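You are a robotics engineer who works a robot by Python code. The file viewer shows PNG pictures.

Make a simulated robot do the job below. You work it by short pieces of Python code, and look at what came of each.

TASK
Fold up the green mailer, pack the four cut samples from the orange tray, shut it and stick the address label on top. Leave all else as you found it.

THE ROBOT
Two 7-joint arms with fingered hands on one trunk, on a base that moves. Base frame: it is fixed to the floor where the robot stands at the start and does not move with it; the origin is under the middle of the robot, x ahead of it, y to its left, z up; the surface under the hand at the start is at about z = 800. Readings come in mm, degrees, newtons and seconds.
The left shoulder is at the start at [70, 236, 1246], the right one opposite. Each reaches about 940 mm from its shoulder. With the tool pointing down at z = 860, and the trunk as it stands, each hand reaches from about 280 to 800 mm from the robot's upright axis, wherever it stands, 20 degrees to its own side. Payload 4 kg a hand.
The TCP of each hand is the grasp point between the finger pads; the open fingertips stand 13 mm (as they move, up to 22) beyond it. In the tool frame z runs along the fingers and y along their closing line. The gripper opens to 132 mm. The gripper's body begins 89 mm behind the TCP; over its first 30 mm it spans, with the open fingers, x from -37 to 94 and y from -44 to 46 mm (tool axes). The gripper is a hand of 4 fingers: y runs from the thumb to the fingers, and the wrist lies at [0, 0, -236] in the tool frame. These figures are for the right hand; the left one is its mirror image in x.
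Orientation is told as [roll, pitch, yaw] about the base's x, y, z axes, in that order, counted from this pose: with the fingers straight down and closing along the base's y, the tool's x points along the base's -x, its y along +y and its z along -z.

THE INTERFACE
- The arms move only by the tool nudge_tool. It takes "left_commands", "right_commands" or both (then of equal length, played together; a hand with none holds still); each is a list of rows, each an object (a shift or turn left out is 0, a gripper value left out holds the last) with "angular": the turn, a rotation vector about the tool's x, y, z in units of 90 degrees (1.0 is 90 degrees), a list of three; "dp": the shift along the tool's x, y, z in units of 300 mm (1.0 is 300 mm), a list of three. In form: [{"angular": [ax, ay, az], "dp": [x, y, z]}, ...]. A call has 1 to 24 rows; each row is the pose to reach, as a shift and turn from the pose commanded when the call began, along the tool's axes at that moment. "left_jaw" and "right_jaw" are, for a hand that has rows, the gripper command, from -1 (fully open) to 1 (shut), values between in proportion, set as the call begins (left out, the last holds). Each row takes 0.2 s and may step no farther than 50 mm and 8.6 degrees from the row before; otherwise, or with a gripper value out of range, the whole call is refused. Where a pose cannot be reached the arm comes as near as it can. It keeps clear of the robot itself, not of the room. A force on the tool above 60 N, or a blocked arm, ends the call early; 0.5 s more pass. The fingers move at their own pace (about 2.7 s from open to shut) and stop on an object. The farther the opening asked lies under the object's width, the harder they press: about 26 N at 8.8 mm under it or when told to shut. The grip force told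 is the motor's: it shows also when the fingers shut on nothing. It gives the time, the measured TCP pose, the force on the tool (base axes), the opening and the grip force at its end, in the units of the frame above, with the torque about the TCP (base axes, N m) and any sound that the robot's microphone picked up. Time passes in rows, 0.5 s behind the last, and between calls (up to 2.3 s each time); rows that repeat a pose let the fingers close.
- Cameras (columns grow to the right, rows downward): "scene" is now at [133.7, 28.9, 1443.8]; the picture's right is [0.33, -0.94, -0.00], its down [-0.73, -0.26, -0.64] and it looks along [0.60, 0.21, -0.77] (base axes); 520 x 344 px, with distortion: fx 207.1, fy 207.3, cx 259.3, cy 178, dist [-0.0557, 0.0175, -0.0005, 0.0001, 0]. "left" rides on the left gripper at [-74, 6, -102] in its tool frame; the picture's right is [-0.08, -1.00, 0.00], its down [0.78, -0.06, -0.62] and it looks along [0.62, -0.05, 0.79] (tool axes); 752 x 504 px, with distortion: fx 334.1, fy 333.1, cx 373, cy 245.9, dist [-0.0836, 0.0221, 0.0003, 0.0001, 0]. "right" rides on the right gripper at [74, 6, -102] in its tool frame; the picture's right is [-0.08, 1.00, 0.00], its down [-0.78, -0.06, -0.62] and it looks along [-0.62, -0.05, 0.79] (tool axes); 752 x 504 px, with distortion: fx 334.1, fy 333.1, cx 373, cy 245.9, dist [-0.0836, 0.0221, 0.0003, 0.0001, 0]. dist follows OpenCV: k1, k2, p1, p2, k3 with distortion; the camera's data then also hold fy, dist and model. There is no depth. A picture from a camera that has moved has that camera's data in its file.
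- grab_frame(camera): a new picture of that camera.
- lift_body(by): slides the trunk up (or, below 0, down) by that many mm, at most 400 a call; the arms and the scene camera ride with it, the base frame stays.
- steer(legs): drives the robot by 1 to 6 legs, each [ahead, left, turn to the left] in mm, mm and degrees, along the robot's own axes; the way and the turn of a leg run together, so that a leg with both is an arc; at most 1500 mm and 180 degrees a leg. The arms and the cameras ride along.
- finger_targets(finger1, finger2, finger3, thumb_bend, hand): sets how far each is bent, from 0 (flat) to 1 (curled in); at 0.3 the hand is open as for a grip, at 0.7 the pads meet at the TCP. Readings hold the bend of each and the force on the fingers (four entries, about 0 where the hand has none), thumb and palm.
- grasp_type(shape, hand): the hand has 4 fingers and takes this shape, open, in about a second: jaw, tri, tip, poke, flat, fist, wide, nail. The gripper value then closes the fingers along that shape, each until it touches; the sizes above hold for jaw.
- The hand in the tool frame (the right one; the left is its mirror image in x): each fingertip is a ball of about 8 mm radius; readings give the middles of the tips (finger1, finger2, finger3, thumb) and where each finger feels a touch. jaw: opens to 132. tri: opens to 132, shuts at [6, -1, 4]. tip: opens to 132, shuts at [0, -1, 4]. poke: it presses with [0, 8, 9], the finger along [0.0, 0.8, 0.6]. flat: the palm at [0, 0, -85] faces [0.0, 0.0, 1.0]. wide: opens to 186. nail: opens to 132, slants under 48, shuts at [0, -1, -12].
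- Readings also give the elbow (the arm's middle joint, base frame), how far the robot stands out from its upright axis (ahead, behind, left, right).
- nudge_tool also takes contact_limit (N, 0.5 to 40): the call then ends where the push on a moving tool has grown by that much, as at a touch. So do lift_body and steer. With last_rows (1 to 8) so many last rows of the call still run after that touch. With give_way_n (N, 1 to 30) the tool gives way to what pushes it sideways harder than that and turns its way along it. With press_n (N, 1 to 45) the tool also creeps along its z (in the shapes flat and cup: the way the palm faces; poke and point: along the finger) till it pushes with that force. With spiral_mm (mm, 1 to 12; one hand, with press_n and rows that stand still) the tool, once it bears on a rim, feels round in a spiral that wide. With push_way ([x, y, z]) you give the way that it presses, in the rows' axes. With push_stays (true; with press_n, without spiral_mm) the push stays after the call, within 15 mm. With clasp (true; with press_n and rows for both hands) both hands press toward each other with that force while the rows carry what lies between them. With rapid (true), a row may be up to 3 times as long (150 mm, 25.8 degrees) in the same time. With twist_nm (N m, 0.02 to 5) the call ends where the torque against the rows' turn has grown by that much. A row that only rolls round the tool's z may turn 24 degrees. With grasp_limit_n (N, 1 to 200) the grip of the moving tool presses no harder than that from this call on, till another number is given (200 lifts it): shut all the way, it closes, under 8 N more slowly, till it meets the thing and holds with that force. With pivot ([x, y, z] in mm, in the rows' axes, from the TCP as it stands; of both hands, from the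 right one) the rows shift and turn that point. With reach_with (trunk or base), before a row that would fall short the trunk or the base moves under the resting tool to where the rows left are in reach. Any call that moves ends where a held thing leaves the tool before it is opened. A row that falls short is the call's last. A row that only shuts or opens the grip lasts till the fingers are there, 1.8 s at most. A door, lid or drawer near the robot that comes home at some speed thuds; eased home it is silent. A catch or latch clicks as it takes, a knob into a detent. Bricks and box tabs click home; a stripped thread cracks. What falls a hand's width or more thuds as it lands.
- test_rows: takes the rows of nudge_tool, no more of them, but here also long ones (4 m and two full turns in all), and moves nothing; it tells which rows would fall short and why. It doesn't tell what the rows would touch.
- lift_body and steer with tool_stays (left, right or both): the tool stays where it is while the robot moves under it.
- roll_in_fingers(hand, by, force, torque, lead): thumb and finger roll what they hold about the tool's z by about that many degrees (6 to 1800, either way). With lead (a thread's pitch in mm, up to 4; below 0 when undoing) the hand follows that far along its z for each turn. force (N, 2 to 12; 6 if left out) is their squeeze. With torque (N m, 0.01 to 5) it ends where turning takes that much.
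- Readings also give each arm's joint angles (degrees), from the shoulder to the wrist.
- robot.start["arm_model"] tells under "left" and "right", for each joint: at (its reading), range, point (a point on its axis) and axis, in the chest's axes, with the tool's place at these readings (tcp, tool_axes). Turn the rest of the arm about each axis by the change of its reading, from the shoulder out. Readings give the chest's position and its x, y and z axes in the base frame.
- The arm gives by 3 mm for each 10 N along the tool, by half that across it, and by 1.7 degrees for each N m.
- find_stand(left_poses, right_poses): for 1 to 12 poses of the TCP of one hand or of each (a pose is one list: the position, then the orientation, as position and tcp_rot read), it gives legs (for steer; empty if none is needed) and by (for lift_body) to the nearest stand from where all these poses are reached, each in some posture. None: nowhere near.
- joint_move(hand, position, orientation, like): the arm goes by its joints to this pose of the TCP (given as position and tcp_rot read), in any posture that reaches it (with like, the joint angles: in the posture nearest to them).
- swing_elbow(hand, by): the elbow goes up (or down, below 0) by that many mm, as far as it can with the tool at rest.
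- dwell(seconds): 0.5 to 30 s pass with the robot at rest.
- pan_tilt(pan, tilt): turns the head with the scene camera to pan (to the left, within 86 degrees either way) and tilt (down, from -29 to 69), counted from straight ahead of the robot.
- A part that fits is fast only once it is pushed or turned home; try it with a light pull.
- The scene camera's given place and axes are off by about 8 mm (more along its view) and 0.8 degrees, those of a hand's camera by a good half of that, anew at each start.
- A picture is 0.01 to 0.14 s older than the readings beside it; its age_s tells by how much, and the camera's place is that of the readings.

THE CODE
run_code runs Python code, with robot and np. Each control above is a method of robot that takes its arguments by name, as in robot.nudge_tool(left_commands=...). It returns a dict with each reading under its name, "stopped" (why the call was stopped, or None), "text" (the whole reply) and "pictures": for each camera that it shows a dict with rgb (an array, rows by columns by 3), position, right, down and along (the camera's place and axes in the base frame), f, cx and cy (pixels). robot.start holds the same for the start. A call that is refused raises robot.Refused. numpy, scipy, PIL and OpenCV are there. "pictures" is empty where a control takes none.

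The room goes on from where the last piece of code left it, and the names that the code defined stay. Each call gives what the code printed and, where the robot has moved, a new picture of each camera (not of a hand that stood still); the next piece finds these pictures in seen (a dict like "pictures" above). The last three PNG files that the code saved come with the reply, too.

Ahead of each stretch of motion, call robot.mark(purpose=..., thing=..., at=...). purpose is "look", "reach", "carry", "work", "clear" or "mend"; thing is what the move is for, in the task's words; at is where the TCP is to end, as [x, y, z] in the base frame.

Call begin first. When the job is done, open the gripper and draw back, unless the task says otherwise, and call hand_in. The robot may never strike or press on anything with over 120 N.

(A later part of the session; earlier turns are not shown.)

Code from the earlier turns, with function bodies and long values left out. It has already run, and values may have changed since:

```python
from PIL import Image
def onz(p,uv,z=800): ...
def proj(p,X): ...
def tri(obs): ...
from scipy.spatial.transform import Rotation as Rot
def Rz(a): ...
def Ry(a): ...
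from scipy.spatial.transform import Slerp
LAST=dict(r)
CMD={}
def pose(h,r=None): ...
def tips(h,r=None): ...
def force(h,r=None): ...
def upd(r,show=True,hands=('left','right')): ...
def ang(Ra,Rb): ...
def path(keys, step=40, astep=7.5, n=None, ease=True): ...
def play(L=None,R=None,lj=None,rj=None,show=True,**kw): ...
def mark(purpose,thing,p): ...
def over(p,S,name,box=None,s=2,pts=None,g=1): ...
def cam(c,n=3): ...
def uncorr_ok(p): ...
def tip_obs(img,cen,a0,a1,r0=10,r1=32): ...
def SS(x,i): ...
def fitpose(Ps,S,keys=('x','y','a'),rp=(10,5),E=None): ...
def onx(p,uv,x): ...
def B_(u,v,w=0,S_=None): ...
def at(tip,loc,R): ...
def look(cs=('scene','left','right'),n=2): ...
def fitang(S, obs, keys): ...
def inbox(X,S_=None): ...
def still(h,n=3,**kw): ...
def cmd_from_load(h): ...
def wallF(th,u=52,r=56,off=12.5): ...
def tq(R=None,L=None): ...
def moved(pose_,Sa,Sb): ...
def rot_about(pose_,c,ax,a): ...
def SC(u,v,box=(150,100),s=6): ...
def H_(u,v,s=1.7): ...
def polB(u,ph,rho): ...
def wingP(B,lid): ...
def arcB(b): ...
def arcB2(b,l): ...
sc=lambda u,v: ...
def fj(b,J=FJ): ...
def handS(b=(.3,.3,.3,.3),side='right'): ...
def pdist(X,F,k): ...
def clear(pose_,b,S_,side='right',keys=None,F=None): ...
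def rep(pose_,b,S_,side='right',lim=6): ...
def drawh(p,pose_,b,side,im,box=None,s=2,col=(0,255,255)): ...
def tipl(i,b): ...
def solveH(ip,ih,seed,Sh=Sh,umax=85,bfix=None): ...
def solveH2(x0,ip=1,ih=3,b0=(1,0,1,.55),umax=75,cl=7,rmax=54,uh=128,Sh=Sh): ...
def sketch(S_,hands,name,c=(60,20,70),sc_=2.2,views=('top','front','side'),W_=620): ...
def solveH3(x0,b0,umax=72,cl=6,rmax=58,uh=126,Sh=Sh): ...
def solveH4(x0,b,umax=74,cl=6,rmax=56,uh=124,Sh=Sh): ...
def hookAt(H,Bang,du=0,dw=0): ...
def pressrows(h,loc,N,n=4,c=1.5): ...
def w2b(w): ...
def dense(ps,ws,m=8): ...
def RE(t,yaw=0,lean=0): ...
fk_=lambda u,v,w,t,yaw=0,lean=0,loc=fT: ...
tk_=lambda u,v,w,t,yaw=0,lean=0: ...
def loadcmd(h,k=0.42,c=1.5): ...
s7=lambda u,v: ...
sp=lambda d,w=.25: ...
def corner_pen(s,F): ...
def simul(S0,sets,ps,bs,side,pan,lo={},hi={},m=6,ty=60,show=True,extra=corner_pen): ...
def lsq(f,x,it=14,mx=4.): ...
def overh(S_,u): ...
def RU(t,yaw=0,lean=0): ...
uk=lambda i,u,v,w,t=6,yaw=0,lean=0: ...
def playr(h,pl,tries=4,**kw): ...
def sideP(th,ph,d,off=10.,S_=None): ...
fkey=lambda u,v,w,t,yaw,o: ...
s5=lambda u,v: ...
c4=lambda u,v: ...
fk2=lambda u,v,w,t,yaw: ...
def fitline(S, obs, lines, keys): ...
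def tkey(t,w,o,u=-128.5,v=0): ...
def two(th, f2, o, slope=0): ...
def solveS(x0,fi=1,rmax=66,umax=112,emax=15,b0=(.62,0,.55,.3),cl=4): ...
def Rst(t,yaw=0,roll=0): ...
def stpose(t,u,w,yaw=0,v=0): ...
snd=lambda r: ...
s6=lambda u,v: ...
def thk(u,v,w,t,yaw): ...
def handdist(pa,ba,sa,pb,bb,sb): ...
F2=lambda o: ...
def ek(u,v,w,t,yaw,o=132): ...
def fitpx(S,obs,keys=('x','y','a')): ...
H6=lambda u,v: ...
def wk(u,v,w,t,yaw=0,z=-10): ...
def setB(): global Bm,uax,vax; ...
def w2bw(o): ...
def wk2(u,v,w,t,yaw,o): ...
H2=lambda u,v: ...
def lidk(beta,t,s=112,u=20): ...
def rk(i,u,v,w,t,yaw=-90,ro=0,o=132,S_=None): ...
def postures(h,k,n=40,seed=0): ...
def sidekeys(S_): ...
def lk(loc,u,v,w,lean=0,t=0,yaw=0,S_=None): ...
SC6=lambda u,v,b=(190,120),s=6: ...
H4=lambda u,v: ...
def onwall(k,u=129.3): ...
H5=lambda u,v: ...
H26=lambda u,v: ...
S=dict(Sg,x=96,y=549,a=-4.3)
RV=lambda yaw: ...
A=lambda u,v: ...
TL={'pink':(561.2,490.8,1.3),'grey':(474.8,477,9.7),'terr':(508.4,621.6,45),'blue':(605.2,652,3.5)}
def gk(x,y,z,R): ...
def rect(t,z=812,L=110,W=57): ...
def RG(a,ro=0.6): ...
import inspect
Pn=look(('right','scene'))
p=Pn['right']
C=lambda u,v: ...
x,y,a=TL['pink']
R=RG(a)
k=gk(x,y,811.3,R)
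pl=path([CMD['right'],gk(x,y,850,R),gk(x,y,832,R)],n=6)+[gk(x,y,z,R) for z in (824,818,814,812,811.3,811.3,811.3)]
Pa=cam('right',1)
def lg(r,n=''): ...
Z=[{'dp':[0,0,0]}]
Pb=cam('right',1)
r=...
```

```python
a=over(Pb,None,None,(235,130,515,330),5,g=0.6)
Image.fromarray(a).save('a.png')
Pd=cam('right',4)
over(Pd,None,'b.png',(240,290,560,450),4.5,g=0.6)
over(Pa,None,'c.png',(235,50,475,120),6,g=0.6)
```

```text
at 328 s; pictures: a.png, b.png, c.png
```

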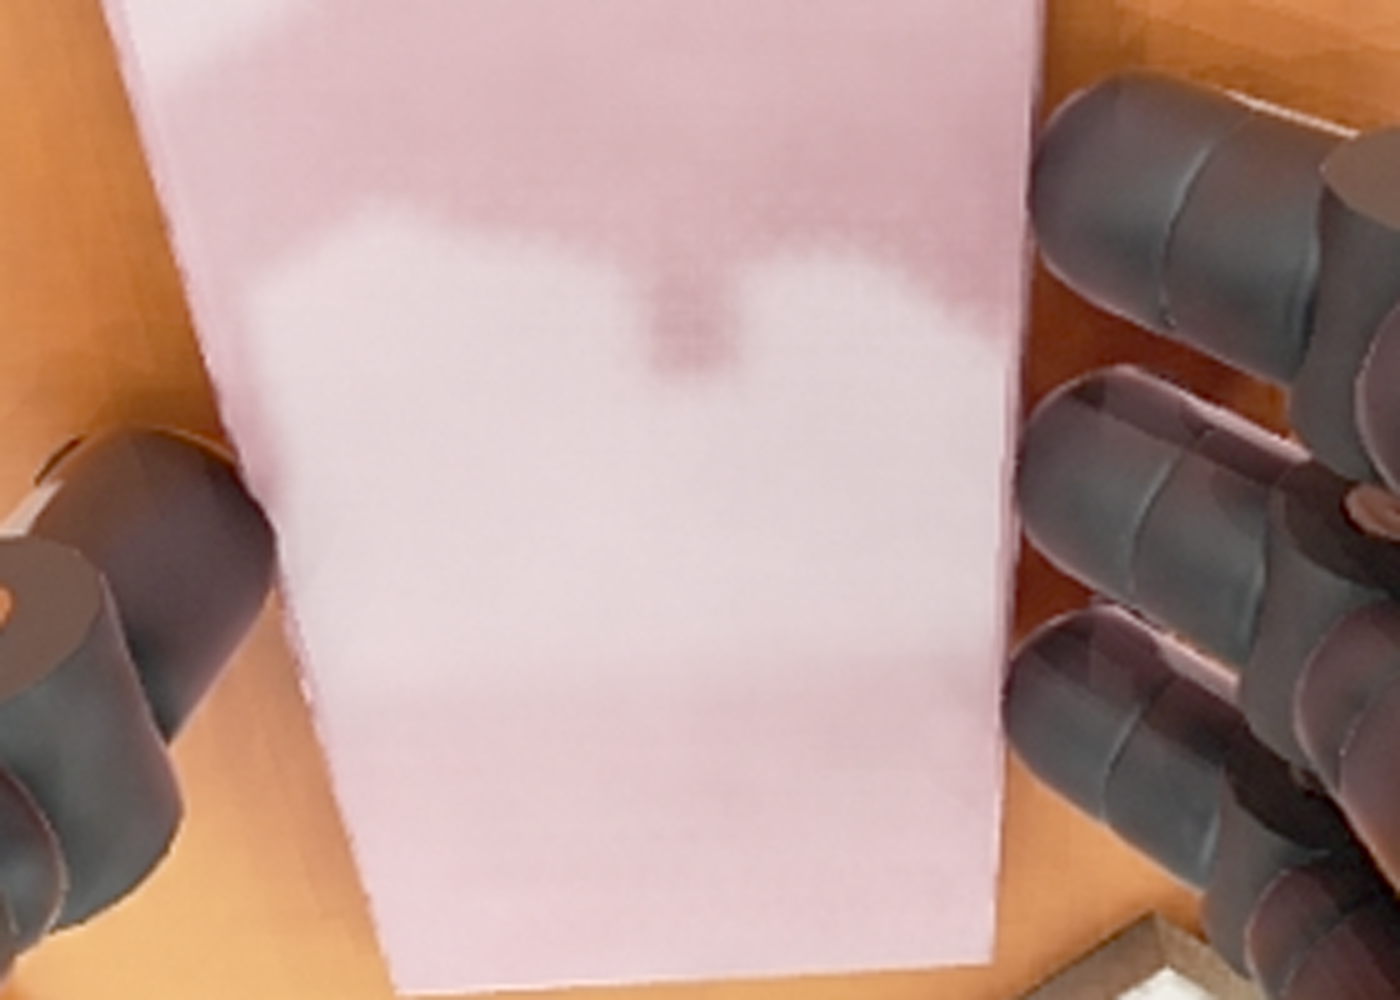

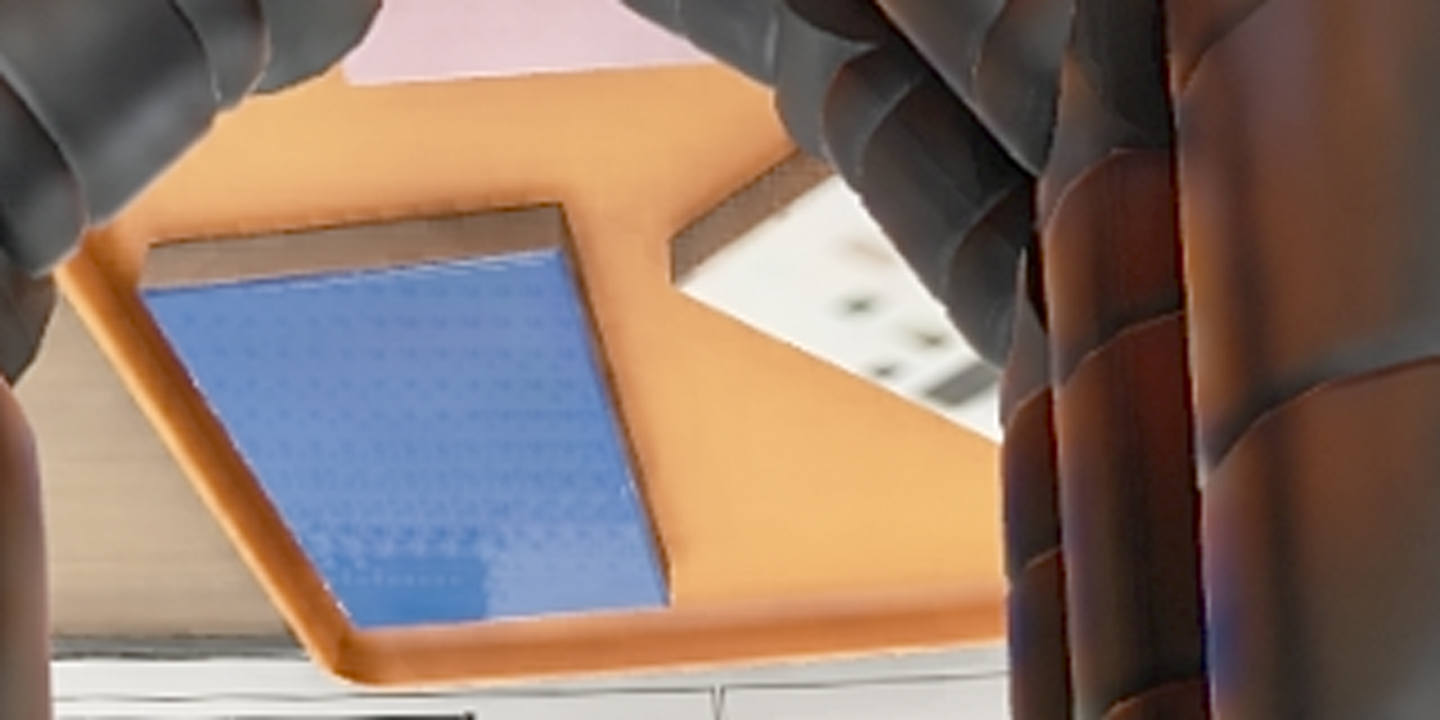

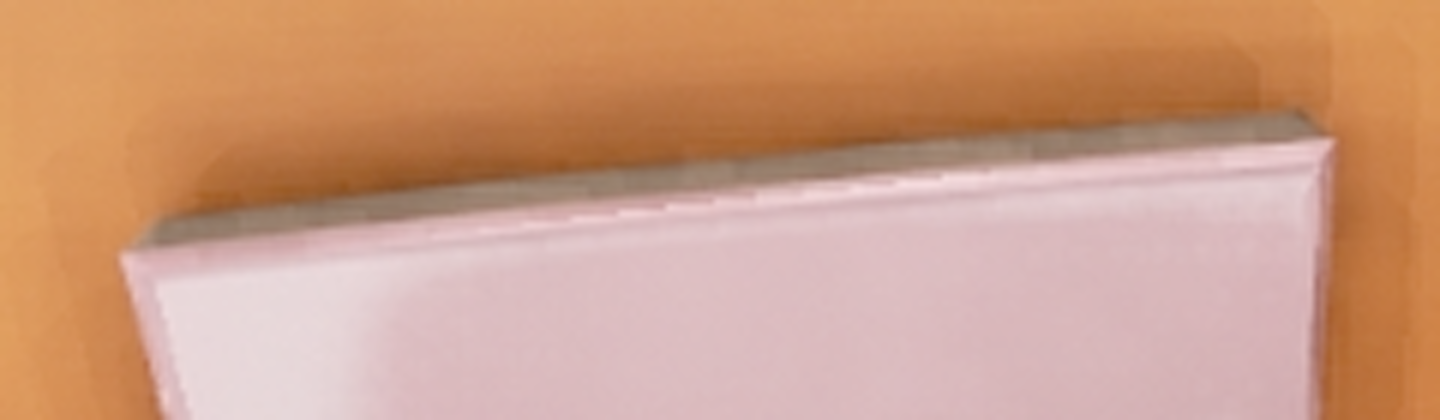

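```python
over(Pd,None,'a.png',(40,0,600,340),2.4,g=0.7)
Ps=cam('scene',6)
over(Ps,None,'b.png',(325,190,435,285),9,g=0.8,pts=np.array([[428,409,817],[655,429,817],[634,728,817],[400,710,817]]))
print(pose('right'),LAST['right_gripper_width'])
r=robot.grab_frame(camera='right');print(r['text'][:300])
```

```text
(array([572.7, 502.4, 832.1]), array([[ 0., -1., -0.],
       [-1., -0.,  0.],
       [-0.,  0., -1.]])) 49.9
taken
at 328 s; pictures: a.png, b.png
```

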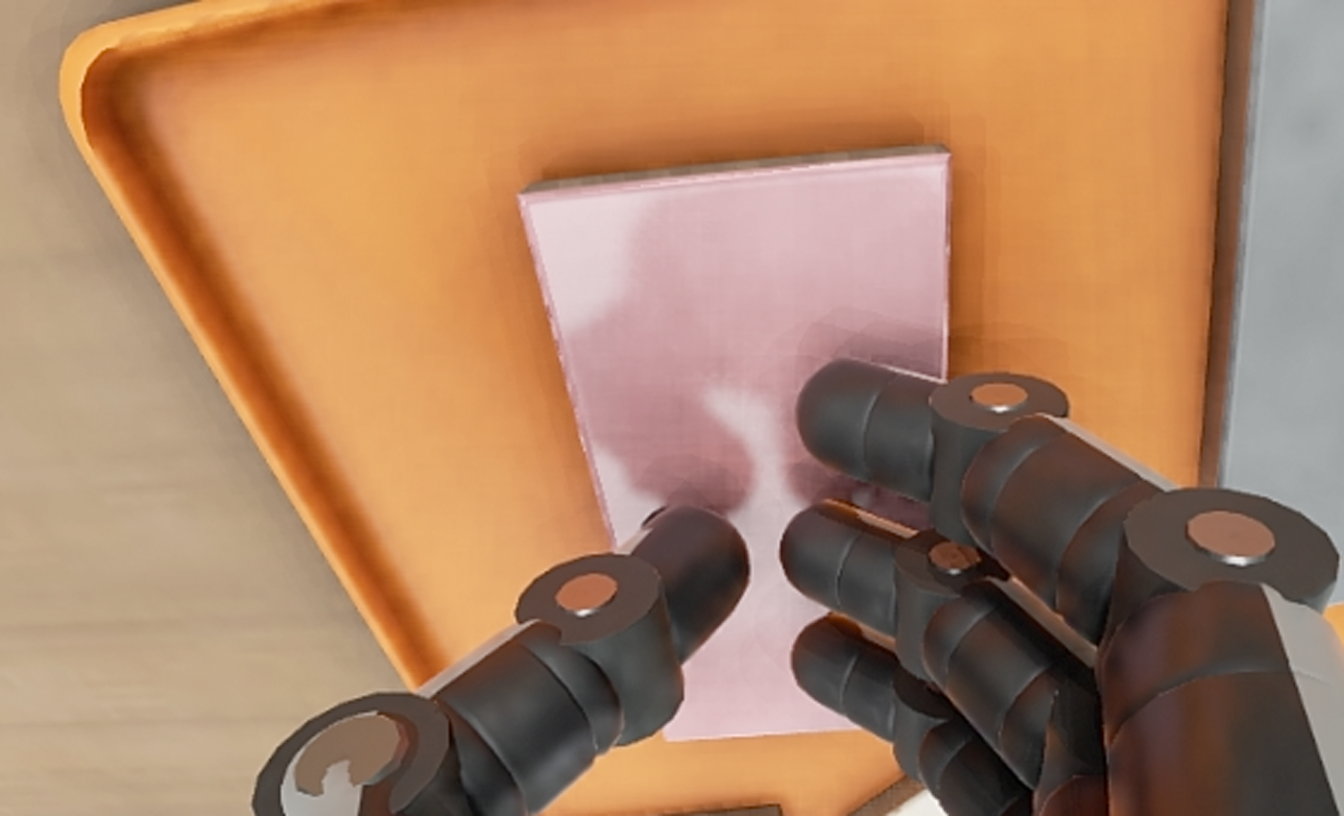

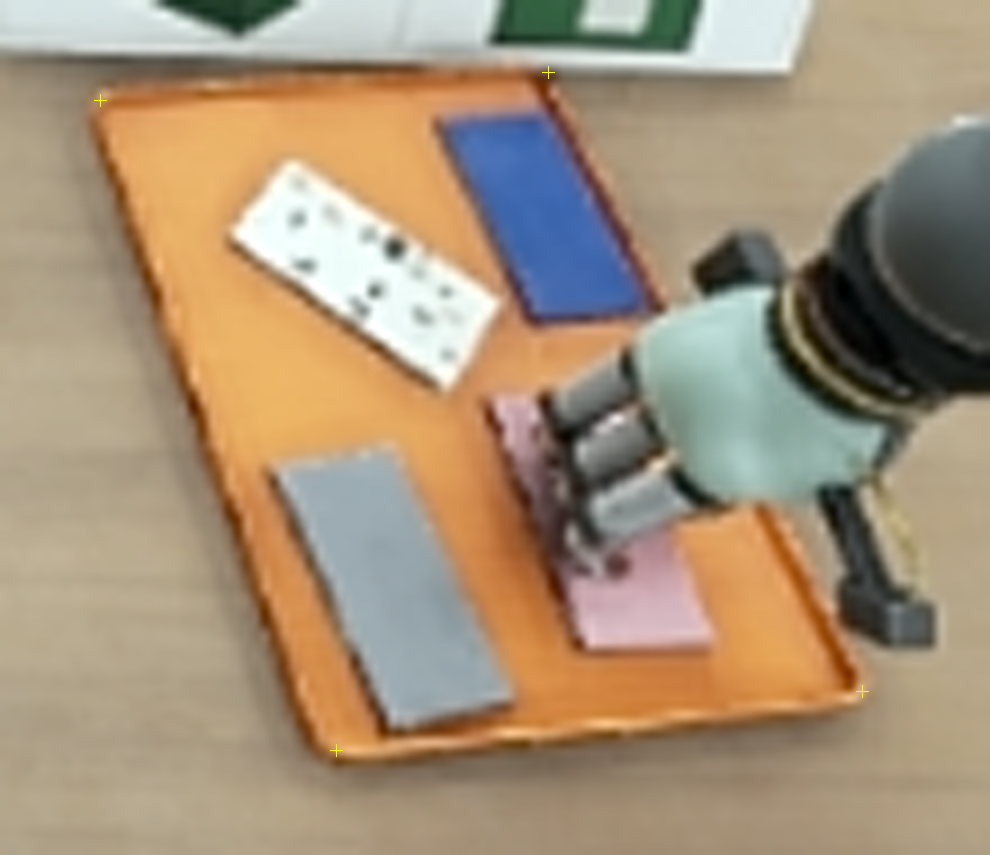

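```python
ims=[]
for p,b in ((Pn['right'],(95,0,175,60)),(Pd,(55,0,135,60)),(Pa,(20,0,100,60))):
    ims.append(over(p,None,None,b,6,g=0.8))
Image.fromarray(np.hstack(ims)).save('a.png')
A=lambda u,v:(40+(u+.5)/2.4-.5,(v+.5)/2.4-.5)
c=onz(Pd,np.array([A(519,195),A(950,152),A(947,370),A(608,540),A(668,741),A(830,731)]),811.5);print(c.round(1))
print('rim outer',onz(Pd,np.array([A(100,23),A(215,1),A(62,110),A(380,665)]),817).round(1))
print('rim inner',onz(Pd,np.array([A(130,43),A(330,2),A(84,100),A(420,660)]),817).round(1))
print('floor edge',onz(Pd,np.array([A(150,66),A(400,10),A(125,110),A(440,655)]),804).round(1))
```

```text
[[606.7 449.8 811.5]
 [548.3 448.6 811.5]
 [547.4 479.7 811.5]
 [606.2 507.5 811.5]
 [604.5 561.8 811.5]
 [568.8 561.3 811.5]]
rim outer [[649.6 425.2 817. ]
 [634.9 424.4 817. ]
 [659.8 433.3 817. ]
 [655.4 529.5 817. ]]
rim inner [[647.2 427.4 817. ]
 [621.5 425.8 817. ]
 [656.3 432.5 817. ]
 [646.9 528.8 817. ]]
floor edge [[655.  430.1 804. ]
 [618.7 427.3 804. ]
 [661.4 434.7 804. ]
 [651.  539.3 804. ]]
at 328 s; pictures: a.png
```

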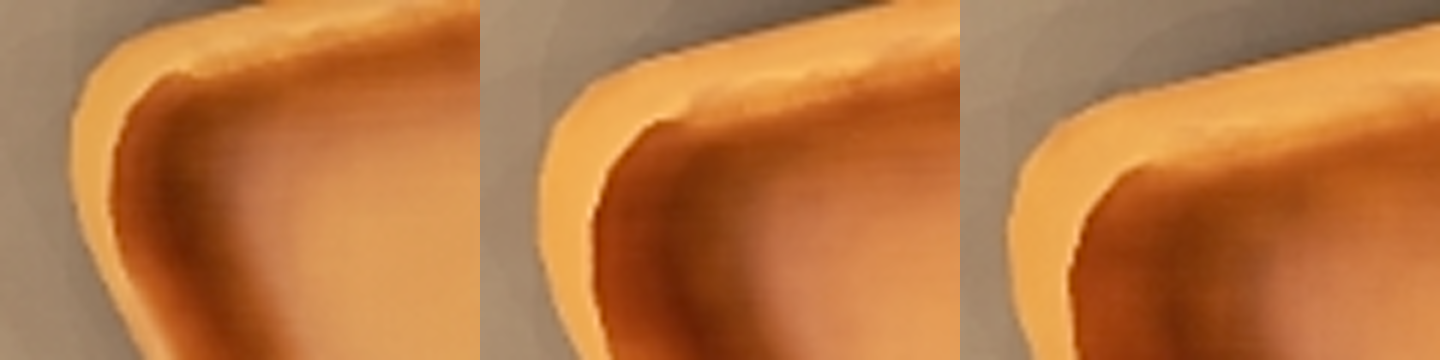

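```python
f=lambda x0,u,v:(x0+(u+.5)/6-.5,(v+.5)/6-.5)
print(tri([(Pn['right'],f(95,170,74)),(Pd,f(55,192,121)),(Pa,f(20,180,166))]))
print(tri([(Pn['right'],f(95,70,155)),(Pd,f(55,57,205)),(Pa,f(20,46,238))]))
print(tri([(Pn['right'],f(95,110,200)),(Pd,f(55,112,245)),(Pa,f(20,109,295))]))
Cc=lambda u,v:(235+(u+.5)/6-.5,50+(v+.5)/6-.5)
print('tile',tri([(Pn['right'],C(113,130)),(Pa,Cc(120,255))]),tri([(Pn['right'],C(590,82)),(Pa,Cc(1335,138))]))
print(onz(Pa,np.array([Cc(120,255),Cc(1335,138)]),811.5).round(1))
print(Pn['right']['position'],Pd['position'],Pa['position'])
```

```text
(array([650.4, 427.5, 816.5]), [0.7, 0.4, 0.4])
(array([663.5, 430.3, 810.5]), [0.2, 0.2, 0.3])
(array([662.2, 432.7, 810.3]), [0.6, 0.3, 0.4])
tile (array([597.4, 446.4, 828.1]), [0.1, 0.1]) (array([544.2, 447.6, 814.4]), [0.6, 0.6])
[[603.1 449.8 811.5]
 [543.8 448.7 811.5]]
[557.  429.7 966.6] [569.  428.3 928.6] [568.5 428.  915.4]
at 328 s; pictures: none, as the robot has not moved
```

```python
def rotp(k,c,axis,deg,d=(0,0,0)):
    Q=Rot.from_rotvec(np.radians(deg)*np.array(axis,float)/np.linalg.norm(axis)).as_matrix()
    return (np.array(c)+Q@(k[0]-np.array(c))+np.array(d,float),Q@k[1])
def shutdown(press=4,lim=11):
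    r=robot.nudge_tool(right_commands=Z*3,press_n=press);upd(r,False);lg(r,'press')
    r=robot.nudge_tool(right_commands=Z*3,right_jaw=1,grasp_limit_n=lim,press_n=press);upd(r,False);lg(r,'shut')
    CMD['right']=loadcmd('right');return r
TL['pink']=(576,504.5,0.9)
x,y,a=TL['pink'];R=RG(a)
CMD['right']=pose('right')
mark('mend','pink cut sample',gk(x,y,812,R)[0])
pl=[gk(x,y,z,R) for z in (827,827,827,826,826,825,823,818,814,812.5)]
r=play(R=pl,rj=1-2*68/186,show=False);lg(r,'down')
assert abs(r['right_gripper_width']-68)<2 and force('right')[2]<6
r=shutdown()
pm=pose('right');print(pm[0],CMD['right'][0])
e=Rz(a)@np.array([0,-1.,0]);ax=np.cross(e,[0,0,1.]);c=np.array([x,y,804.])-56*e
k0=(pm[0],CMD['right'][1])
seq=[(0.6,1,0),(2,2,0),(4.2,3,2),(6.4,3.5,7),(7.5,3.5,16),(7.5,3.5,27),(7.5,3,36),(7.5,1.5,40),(7.5,0,40)]
pl=[rotp(k0,c,ax,al,e*s+[0,0,h]) for al,h,s in seq]
print((pl[-1][0]-pm[0]).round(1))
mark('work','pink cut sample',pl[-1][0])
r=play(R=pl,show=False);lg(r,'prop')
Pe=cam('right',1)
```

```text
down t 330.6 None w 67.1 g 0.1 ff [0.1, 0.0, 0.5, 0.0, 0.9, 0.1] F [0.3 0.2 1.9] z 818.2 touch [None, None, [-24.5, 42.4, 15.0], [-0.8, -48.5, 13.9]] tips [[42.3, 4.6], [42.3, 5.0], [41.1, 5.2], [-42.7, 4.1]]
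press t 331.6 None w 67.3 g 0.1 ff [0.0, 0.2, 0.6, 0.1, 1.8, 0.1] F [-0.4  0.   2.2] z 818.1 touch [None, None, [-23.8, 42.7, 14.9], [0.0, -48.7, 14.0]] tips [[42.3, 4.6], [42.3, 5.0], [42.0, 5.5], [-42.7, 4.1]]
shut t 332.9 None w 53.1 g 10.5 ff [2.2, 3.1, 3.0, 0.0, 9.0, 0.1] F [-0.5  0.2  4.4] z 818.2 touch [[23.4, 28.0, 5.7], [-0.1, 29.3, 8.7], [-23.2, 29.0, 9.6], [-0.3, -33.5, 8.5]] tips [[33.6, 4.8], [33.7, 5.1], [33.7, 5.0], [-37.1, 3.2]]
[576.4 504.5 818.2] [576.4 504.5 816.4]
[  0.6 -37.7   7.2]
prop t 335.2 None w 49.7 g 5.1 ff [1.5, 2.2, 2.1, 0.0, 6.3, 0.0] F [-0.4 -0.   4.5] z 828.0 touch [[22.7, 27.1, 10.4], [-0.5, 26.9, 10.3], [-23.5, 26.9, 9.2], [0.2, -29.5, 9.4]] tips [[32.0, 4.6], [32.6, 4.6], [31.7, 5.0], [-35.2, 3.0]]
at 335 s; pictures: scene, right
```

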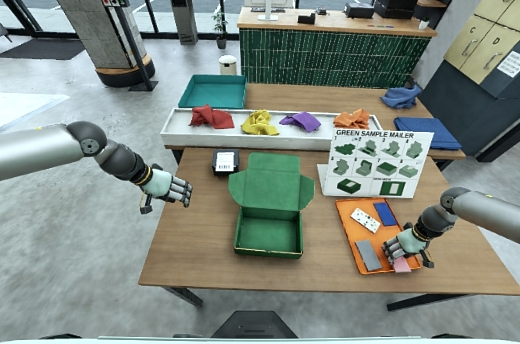

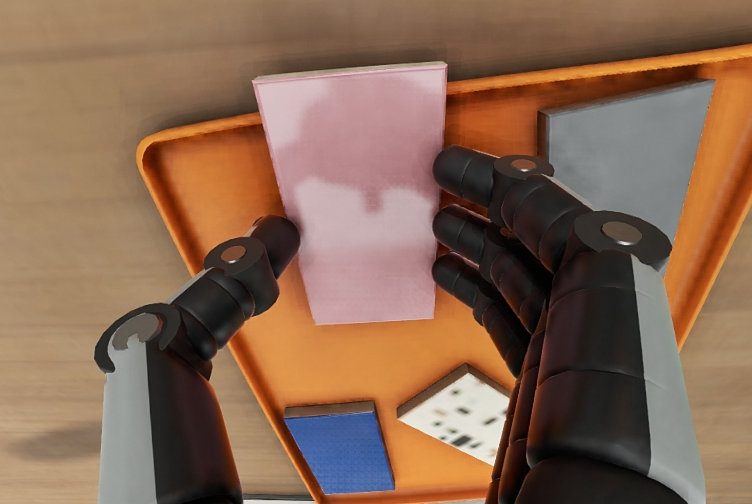

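```python
CMD['right']=loadcmd('right');pm=pose('right');print(tips('right').round(1))
a=0.9
R5=Rot.from_rotvec(np.radians(5)*ax).as_matrix()@RG(a)
mid=pm[0]+pm[1]@np.array([0,-1.5,5])
kd=gk(mid[0]+3.5*e[0],mid[1]+3.5*e[1],813.2+2.0+0.3,R5)
print(mid,kd[0])
mark('reach','pink cut sample',kd[0])
k1=(pm[0],pm[1])
pl=[k1]+path([k1,kd],n=3,ease=False)+[kd]
r=play(R=pl,rj=1-2*65/186,show=False);lg(r,'down');print(tips('right').round(1))
Pf=cam('right',1)
if force('right')[2]<5:
    r=robot.nudge_tool(right_commands=Z*3,right_jaw=1,grasp_limit_n=18);upd(r,False);lg(r,'shut')
```

```text
[[545.2 442.6 826.6]
 [544.2 465.7 823.6]
 [544.7 487.4 820.3]
 [612.  467.3 824.8]]
[578.3 465.8 823. ] [577.7 462.8 820.5]
down t 336.6 None w 65.7 g 0.0 ff [0.0, 0.0, 0.6, 0.1, 0.0, 0.1] F [-0.   0.4  0.8] z 820.3 touch [None, None, [-28.4, 41.9, 14.0], None] tips [[41.1, 4.8], [41.1, 4.5], [40.1, 5.6], [-43.3, 2.9]]
[[536.8 438.6 818.2]
 [536.4 461.4 816.5]
 [537.  483.7 813.3]
 [620.8 463.3 816.7]]
shut t 338.1 None w 53.2 g 18.0 ff [5.7, 5.7, 6.5, 0.0, 16.6, 0.0] F [-0.8  0.6  0.4] z 820.3 touch [[23.4, 28.8, 4.8], [0.0, 29.6, 5.6], [-24.0, 30.3, 5.8], [0.7, -28.7, 2.5]] tips [[35.3, 4.8], [34.9, 4.8], [33.3, 4.3], [-36.5, 3.8]]
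at 338 s; pictures: scene, right
```

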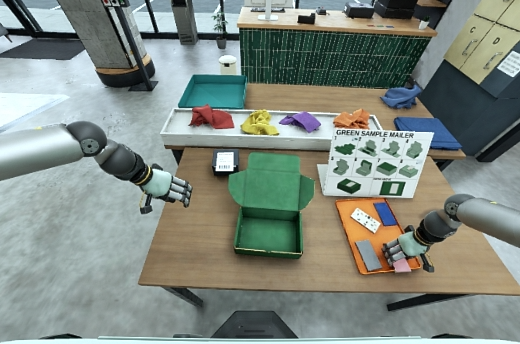

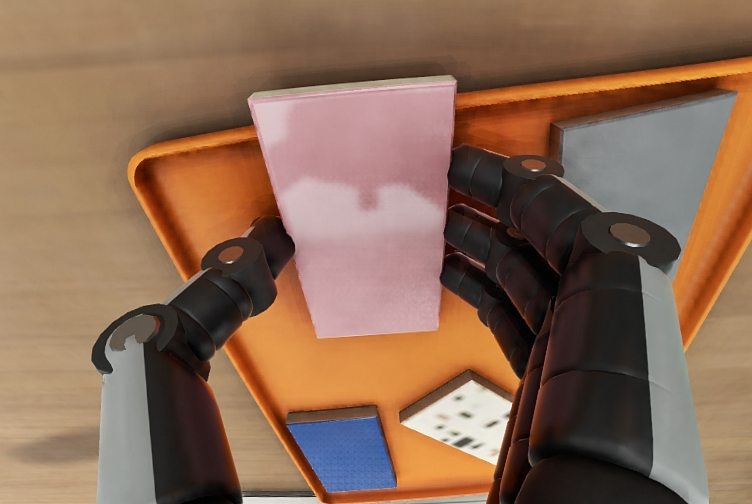

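```python
def tilt_in(Rlevel,deg):   # pitch about the tool's closing axis; + lifts the camera-side end
    return Rlevel@Ry(deg)
print(np.round(R5.T@tilt_in(RG(0.9),5),2))
k0=CMD['right']
sg=1 if np.trace(R5.T@tilt_in(RG(0.9),5))>np.trace(R5.T@tilt_in(RG(0.9),-5)) else -1;print(sg)
Rb=tilt_in(RG(S['a']+90,0),-2.5*sg)
mark('carry','pink cut sample',B_(0,0,15))
r=play(R=[(k0[0]+[0,0,d],k0[1]) for d in (3,9,17)],show=False);lg(r,'lift')
tc=r.get('right_touch');tp=np.array(r['right_fingertips'])
ok=tc and all(t is not None for t in tc) and np.max(np.array(tc)[:,2]-tp[:,2])<2.5
print(ok)
Pg=cam('right',1)
```

```text
[[ 1.  0.  0.]
 [-0.  1. -0.]
 [-0.  0.  1.]]
1
lift t 339.2 None w 53.2 g 18.0 ff [5.8, 5.8, 5.9, 0.1, 17.4, 0.1] F [-0.   0.6 -1.9] z 837.0 touch [[22.6, 29.1, 4.7], [-0.5, 29.1, 5.6], [-23.4, 28.6, 4.5], [-0.1, -29.2, 3.6]] tips [[35.3, 4.8], [34.0, 5.3], [33.3, 4.3], [-36.5, 3.8]]
True
at 339 s; pictures: scene, right
```

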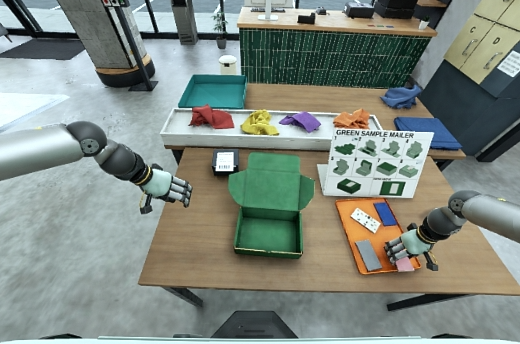

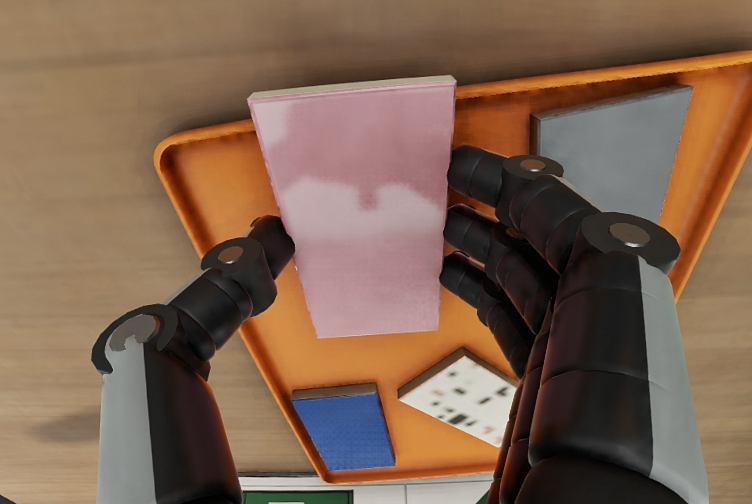

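```python
def carry_path(k0,Rb,wend,du=4,dv=0,step=38):
    y0=np.degrees(np.arctan2(k0[1][0,0],-k0[1][1,0]));y1=np.degrees(np.arctan2(Rb[0,0],-Rb[1,0]))
    sl=Slerp([0,1],Rot.from_matrix([k0[1],Rb]));Q=lambda t:sl(t).as_matrix()
    pe=B_(120+du,dv,126);p1=k0[0]+0.25*(pe-k0[0]);p1[2]=918
    keys=[k0,(k0[0]+[-6,0,35],Q(.04)),(p1,Q(.28)),(pe,Q(.85)),(B_(18+du,dv,112),Rb),(B_(du,dv,78),Rb),(B_(du,dv,wend+9),Rb)]
    return path(keys,step=step)+[(B_(du,dv,wend+3),Rb),(B_(du,dv,wend),Rb)]
Rb=tilt_in(RG(S['a']+90,0),-1.5)
pl=carry_path(CMD['right'],Rb,15.5)
print(len(pl),tq(R=pl))
r=play(R=pl,show=False);lg(r,'placed');print(tips('right').round(1))
```

```text
19 every row is in reach
placed t 344.1 None w 53.0 g 18.1 ff [5.8, 5.8, 5.9, 0.0, 17.4, 0.1] F [-0.  -0.2 -1.7] z 819.5 touch [[23.6, 28.7, 4.8], [-0.6, 29.3, 5.1], [-22.4, 29.4, 4.2], [-0.1, -29.3, 2.0]] tips [[33.3, 5.2], [34.0, 5.3], [33.3, 4.3], [-36.5, 3.8]]
[[119.8 513.8 813.7]
 [ 96.8 514.8 814.2]
 [ 73.9 517.2 815.8]
 [102.1 585.1 815.7]]
at 344 s; pictures: scene, right
```

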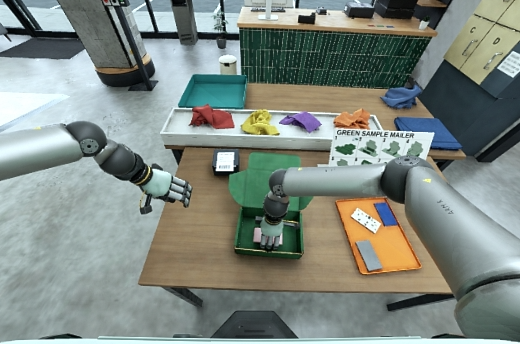

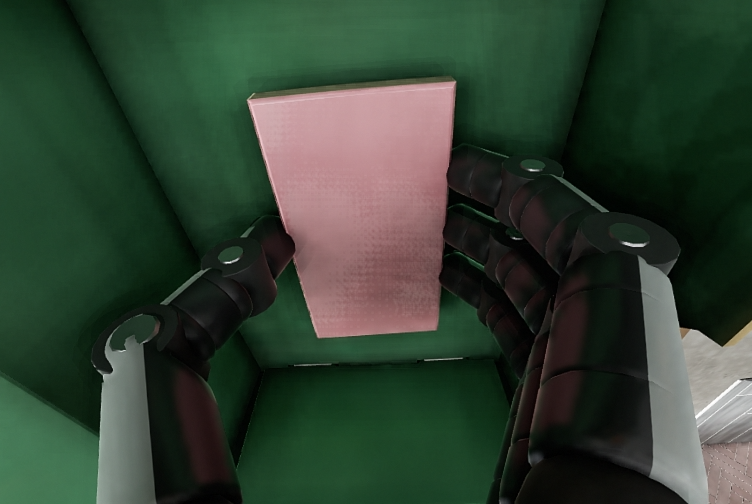

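```python
over(Pg,None,'a.png',(500,30,752,330),4,g=0.8)
Ps=cam('scene',6)
over(Ps,None,'b.png',(325,190,435,285),10,g=0.8)
```

```text
at 344 s; pictures: a.png, b.png
```

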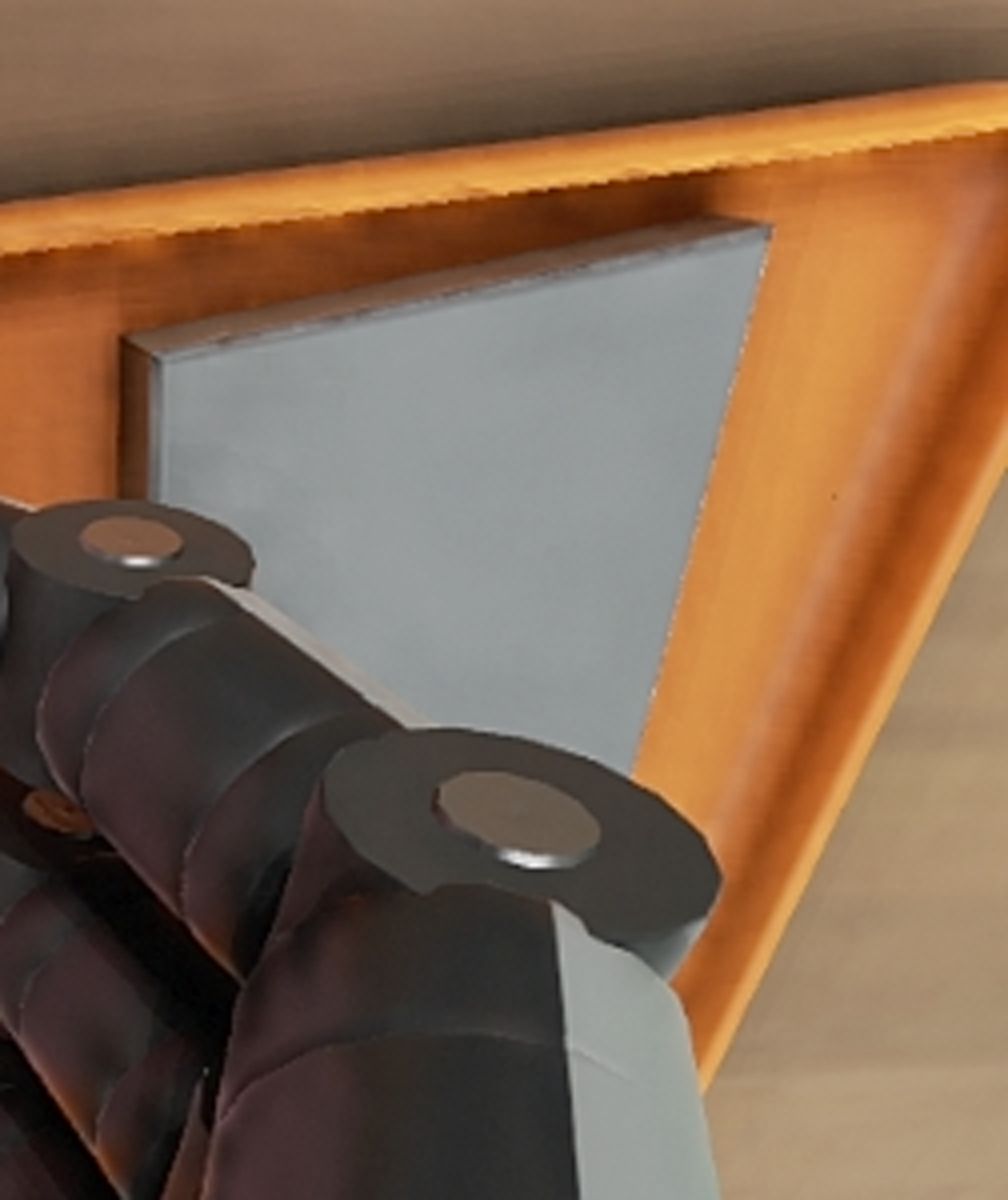

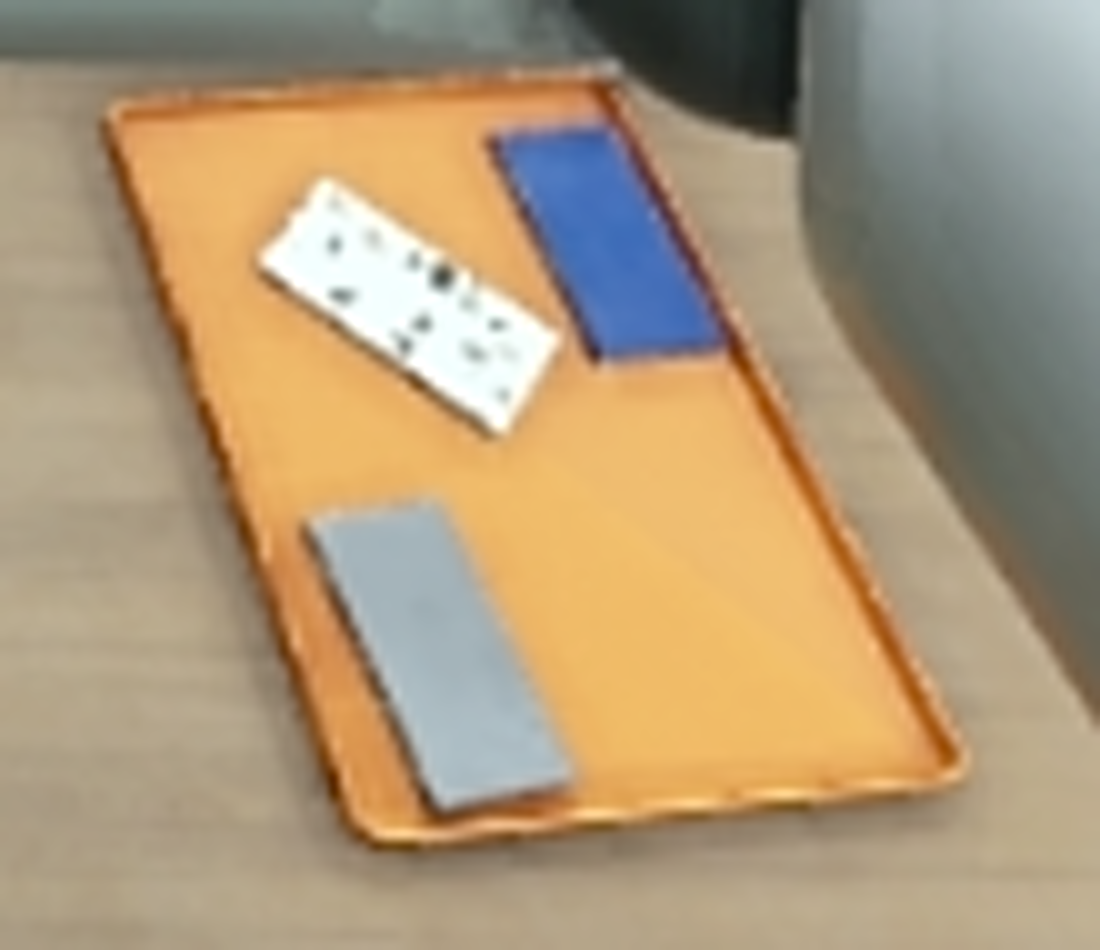

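```python
G=lambda u,v:(500+(u+.5)/4-.5,30+(v+.5)/4-.5)
for z in (811.5,813.5):
  print('grey',onz(Pg,np.array([G(158,360),G(772,228),G(634,775),G(157,495)]),z).round(1).tolist())
print('grey bottom',onz(Pg,np.array([G(122,335),G(703,215)]),804).round(1).tolist())
for nm,t,b in (('grey',G(158,360),G(122,335)),('grey2',G(772,228),G(703,215))):
    X=np.ravel(onz(Pg,t,811.5))
    print(nm,[(d,((np.ravel(proj(Pg,np.array([X-[0,0,d]])))-[500,30]+.5)*4-.5).round().tolist()) for d in (6,7,8,9,10)])
print('front rim outer',onz(Pg,np.array([G(10,200),G(500,140),G(950,85)]),816.5).round(1).tolist())
print('front rim inner',onz(Pg,np.array([G(10,255),G(500,195),G(950,138)]),816.5).round(1).tolist())
print('left rim outer',onz(Pg,np.array([G(1005,455),G(850,780),G(710,1085)]),817).round(1).tolist())
print('left floor edge',onz(Pg,np.array([G(960,200),G(830,520),G(735,770)]),804).round(1).tolist())
Q=lambda u,v:(325+(u+.5)/10-.5,190+(v+.5)/10-.5)
for nm,pts in (('grey',[(305,520),(440,498),(577,775),(440,808)]),('terr',[(257,262),(323,175),(562,335),(503,437)]),('blue',[(492,135),(612,127),(725,348),(600,357)])):
    c=onz(Ps,np.array([Q(*q) for q in pts]),811.5);print(nm,c[:,:2].round(1).tolist(),c.mean(0).round(1))
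print('rim',onz(Ps,np.array([Q(*q) for q in [(105,105),(612,68),(975,780),(365,845)]]),817)[:,:2].round(1).tolist())
```

```text
grey [[510.5, 429.0, 811.5], [452.7, 418.6, 811.5], [441.9, 478.7, 811.5], [507.9, 442.4, 811.5]]
grey [[511.4, 428.5, 813.5], [454.6, 418.3, 813.5], [443.9, 477.4, 813.5], [509.0, 441.7, 813.5]]
grey bottom [[511.0, 428.1, 804.0], [453.4, 418.3, 804.0]]
grey [(6, [132.0, 346.0]), (7, [128.0, 344.0]), (8, [124.0, 342.0]), (9, [119.0, 340.0]), (10, [115.0, 338.0])]
grey2 [(6, [721.0, 220.0]), (7, [713.0, 218.0]), (8, [705.0, 217.0]), (9, [698.0, 215.0]), (10, [690.0, 214.0])]
front rim outer [[528.7, 413.6, 816.5], [485.7, 409.9, 816.5], [446.9, 406.9, 816.5]]
front rim inner [[528.1, 418.1, 816.5], [484.3, 414.3, 816.5], [444.5, 411.1, 816.5]]
left rim outer [[423.3, 439.8, 817.0], [420.0, 477.5, 817.0], [414.9, 525.4, 817.0]]
left floor edge [[427.4, 417.9, 804.0], [424.2, 450.8, 804.0], [420.6, 483.4, 804.0]]
grey [[436.2, 526.9], [493.4, 535.6], [511.6, 430.2], [456.6, 419.4]] [474.5 478.  811.5]
terr [[446.9, 639.3], [487.9, 681.8], [568.6, 605.8], [527.8, 561.0]] [507.8 622.  811.5]
blue [[571.5, 702.8], [628.9, 707.4], [637.3, 599.9], [581.4, 595.9]] [604.8 651.5 811.5]
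rim [[396.1, 713.3], [636.7, 735.4], [658.2, 425.2], [422.5, 405.8]]
at 344 s; pictures: none, as the robot has not moved
```

```python
def leave_to(k0,kh,step=42):
    sl=Slerp([0,1],Rot.from_matrix([k0[1],kh[1]]));Q=lambda t:sl(t).as_matrix()
    u,v,w=inbox(k0[0],S)
    p2=B_(120,v,126);p3=kh[0]+0.3*(p2-kh[0]);p3[2]=max(915,kh[0][2]+20)
    return path([k0,(B_(u,v,78),Q(0)),(B_(u+18,v,112),Q(.02)),(p2,Q(.2)),(p3,Q(.8)),kh],step=step)
k0=(CMD['right'][0]-[0,0,1.3],CMD['right'][1])
r=play(R=[k0],show=False);lg(r,'down')
TL['grey']=(473.2,478,10.2)
Rg=RG(10.2)
kh=gk(476.5,478.5,848,Rg)
mark('clear','pink cut sample',k0[0]+[0,0,20])
r=play(R=[k0]*2,rj=1-2*66/186,show=False);lg(r,'open')
Ph=cam('right',1)
mark('reach','grey cut sample',kh[0])
pl=leave_to(k0,kh);print(len(pl),tq(R=pl))
r=play(R=pl,show=False);lg(r,'hover')
Pi=cam('right',3)
over(Ph,None,'a.png',None,1,g=0.8)
over(Pi,None,'b.png',(200,0,600,340),3,g=0.8)
```

```text
down t 344.5 None w 53.0 g 18.1 ff [5.8, 5.8, 5.8, 0.1, 17.3, 0.0] F [ 0.5 -0.1 -0.9] z 818.7 touch [[22.8, 29.1, 5.3], [0.1, 28.5, 4.5], [-22.2, 29.2, 5.0], [-0.3, -29.4, 3.8]] tips [[33.3, 5.2], [34.0, 5.3], [33.3, 4.3], [-36.5, 3.8]]
open t 345.9 None w 64.3 g 0.2 ff [0.0, 0.0, 0.0, 0.1, 0.1, 0.1] F [0.3 0.2 0.3] z 819.0 touch None tips [[40.7, 5.8], [38.9, 4.9], [39.4, 4.9], [-42.0, 3.4]]
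14 every row is in reach
hover t 349.9 None w 64.8 g 0.2 ff [0.0, 0.0, 0.0, 0.1, 0.0, 0.0] F [0.6 0.1 0.4] z 850.7 touch None tips [[40.7, 5.8], [40.5, 4.5], [39.4, 4.9], [-42.0, 3.4]]
at 350 s; pictures: scene, right, a.png, b.png
```

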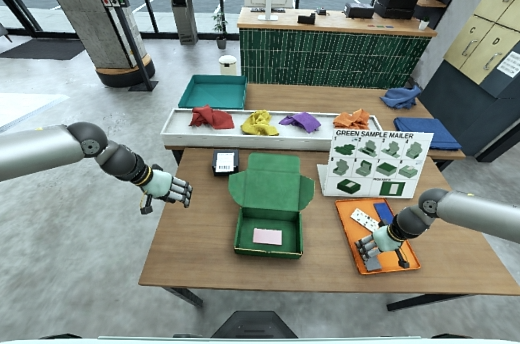

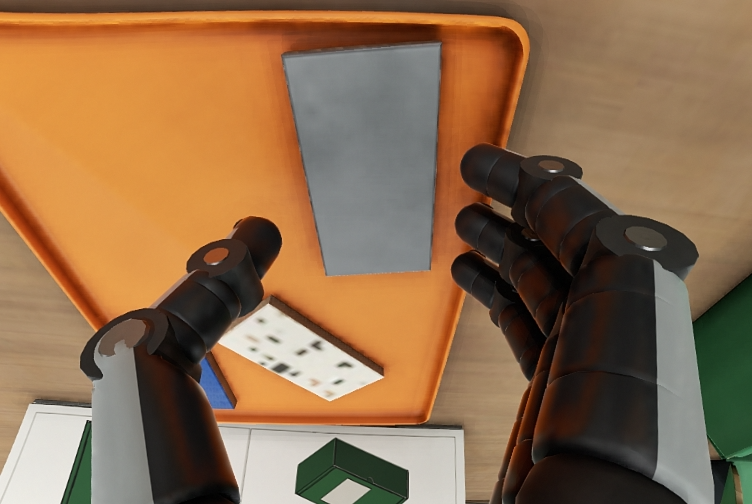

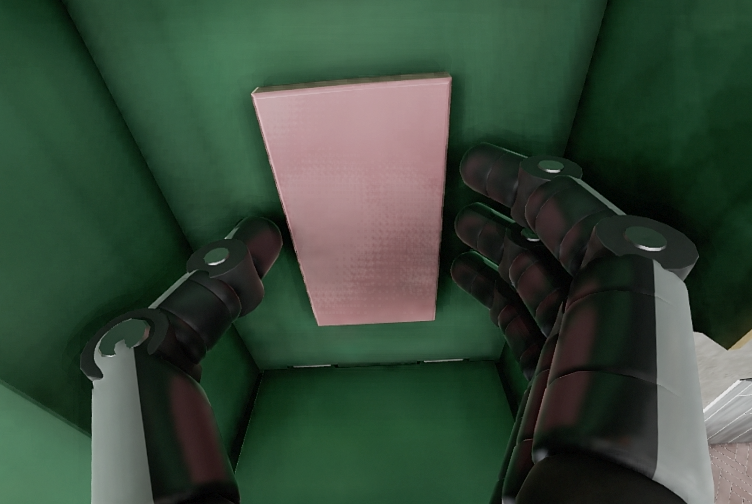

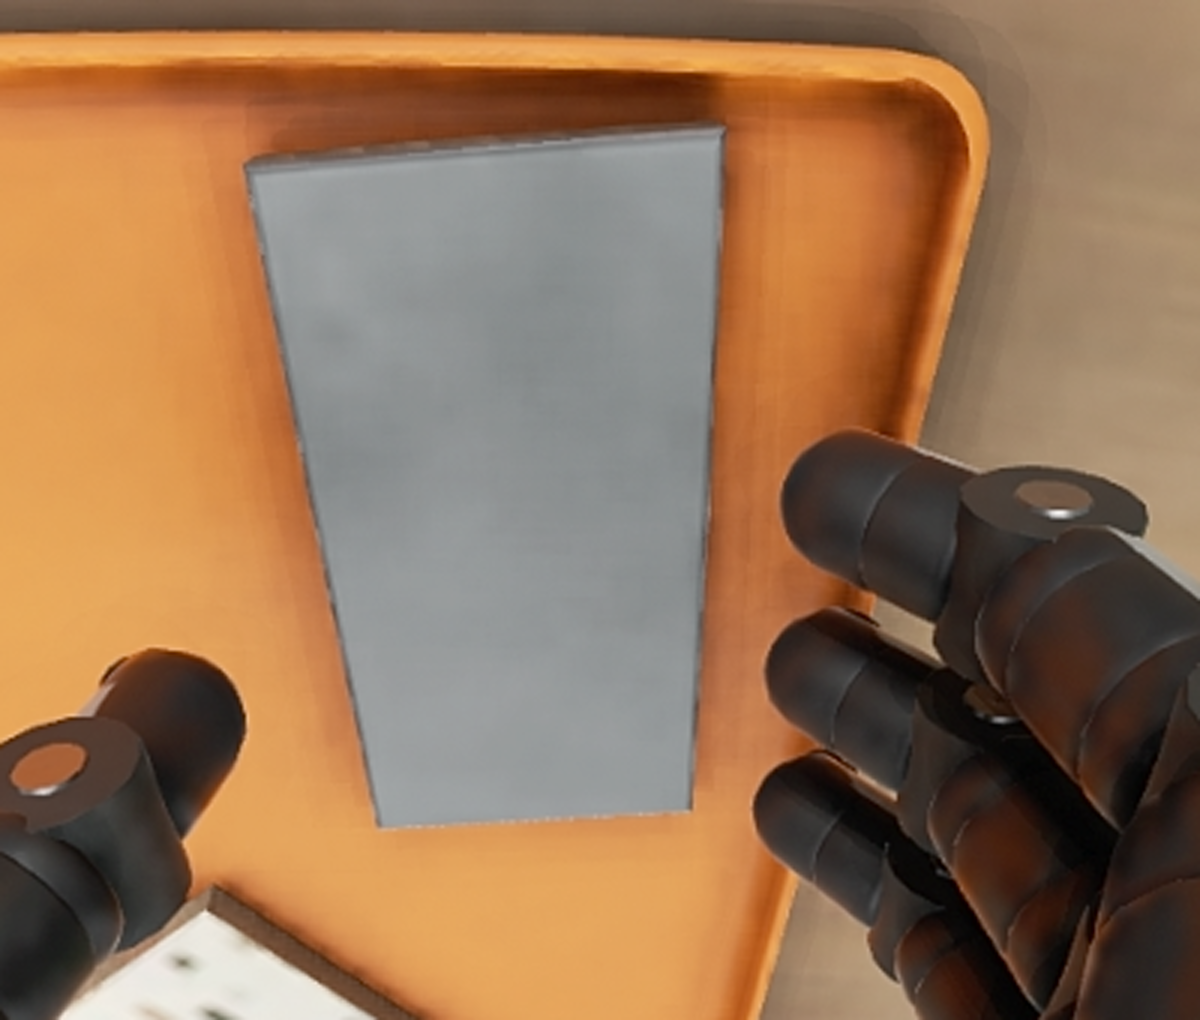

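```python
G=lambda u,v:(200+(u+.5)/3-.5,(v+.5)/3-.5)
c=onz(Pi,np.array([G(245,163),G(726,126),G(692,809),G(379,827)]),812);print(c[:,:2].round(1).tolist(),c.mean(0).round(1))
print('yaw',np.degrees(np.arctan2(-(c[2]-c[1])[0],(c[2]-c[1])[1])),np.degrees(np.arctan2(-(c[3]-c[0])[0],(c[3]-c[0])[1])))
print('left outer',onz(Pi,np.array([G(985,180),G(920,440),G(797,880),G(762,1015)]),817)[:,:2].round(1).tolist())
print('left inner',onz(Pi,np.array([G(965,180),G(900,440),G(783,880),G(748,1015)]),817)[:,:2].round(1).tolist())
print('front inner',onz(Pi,np.array([G(250,67),G(720,73)]),817)[:,:2].round(1).tolist(),'outer',onz(Pi,np.array([G(250,32),G(720,41)]),817)[:,:2].round(1).tolist())
print(pose('right')[0],CMD['right'][0],ang(pose('right')[1],CMD['right'][1]));print(tips('right').round(1))
print('terr',onz(Pi,np.array([(269,303),(383,376),(330,401)]),812)[:,:2].round(1).tolist())
```

```text
[[512.9, 427.5], [455.4, 417.6], [436.5, 527.4], [494.1, 537.0]] [474.7 477.4 812. ]
yaw 9.774257856201153 9.747089241338939
left outer [[423.9, 418.9], [420.9, 451.9], [414.0, 539.4], [409.5, 582.1]]
left inner [[426.3, 419.2], [423.7, 452.2], [416.7, 539.7], [412.6, 582.3]]
front inner [[510.9, 416.8], [458.3, 412.0]] outer [[510.8, 413.4], [459.0, 408.9]]
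[475.4 479.7 850.7] [475.9 478.4 853. ] 0.29988352056498696
[[439.4 450.  845.5]
 [435.6 472.3 846.8]
 [432.5 495.1 846.3]
 [516.8 487.  846.7]]
terr [[528.2, 563.4], [448.8, 640.5], [488.6, 684.3]]
at 350 s; pictures: none, as the robot has not moved
```

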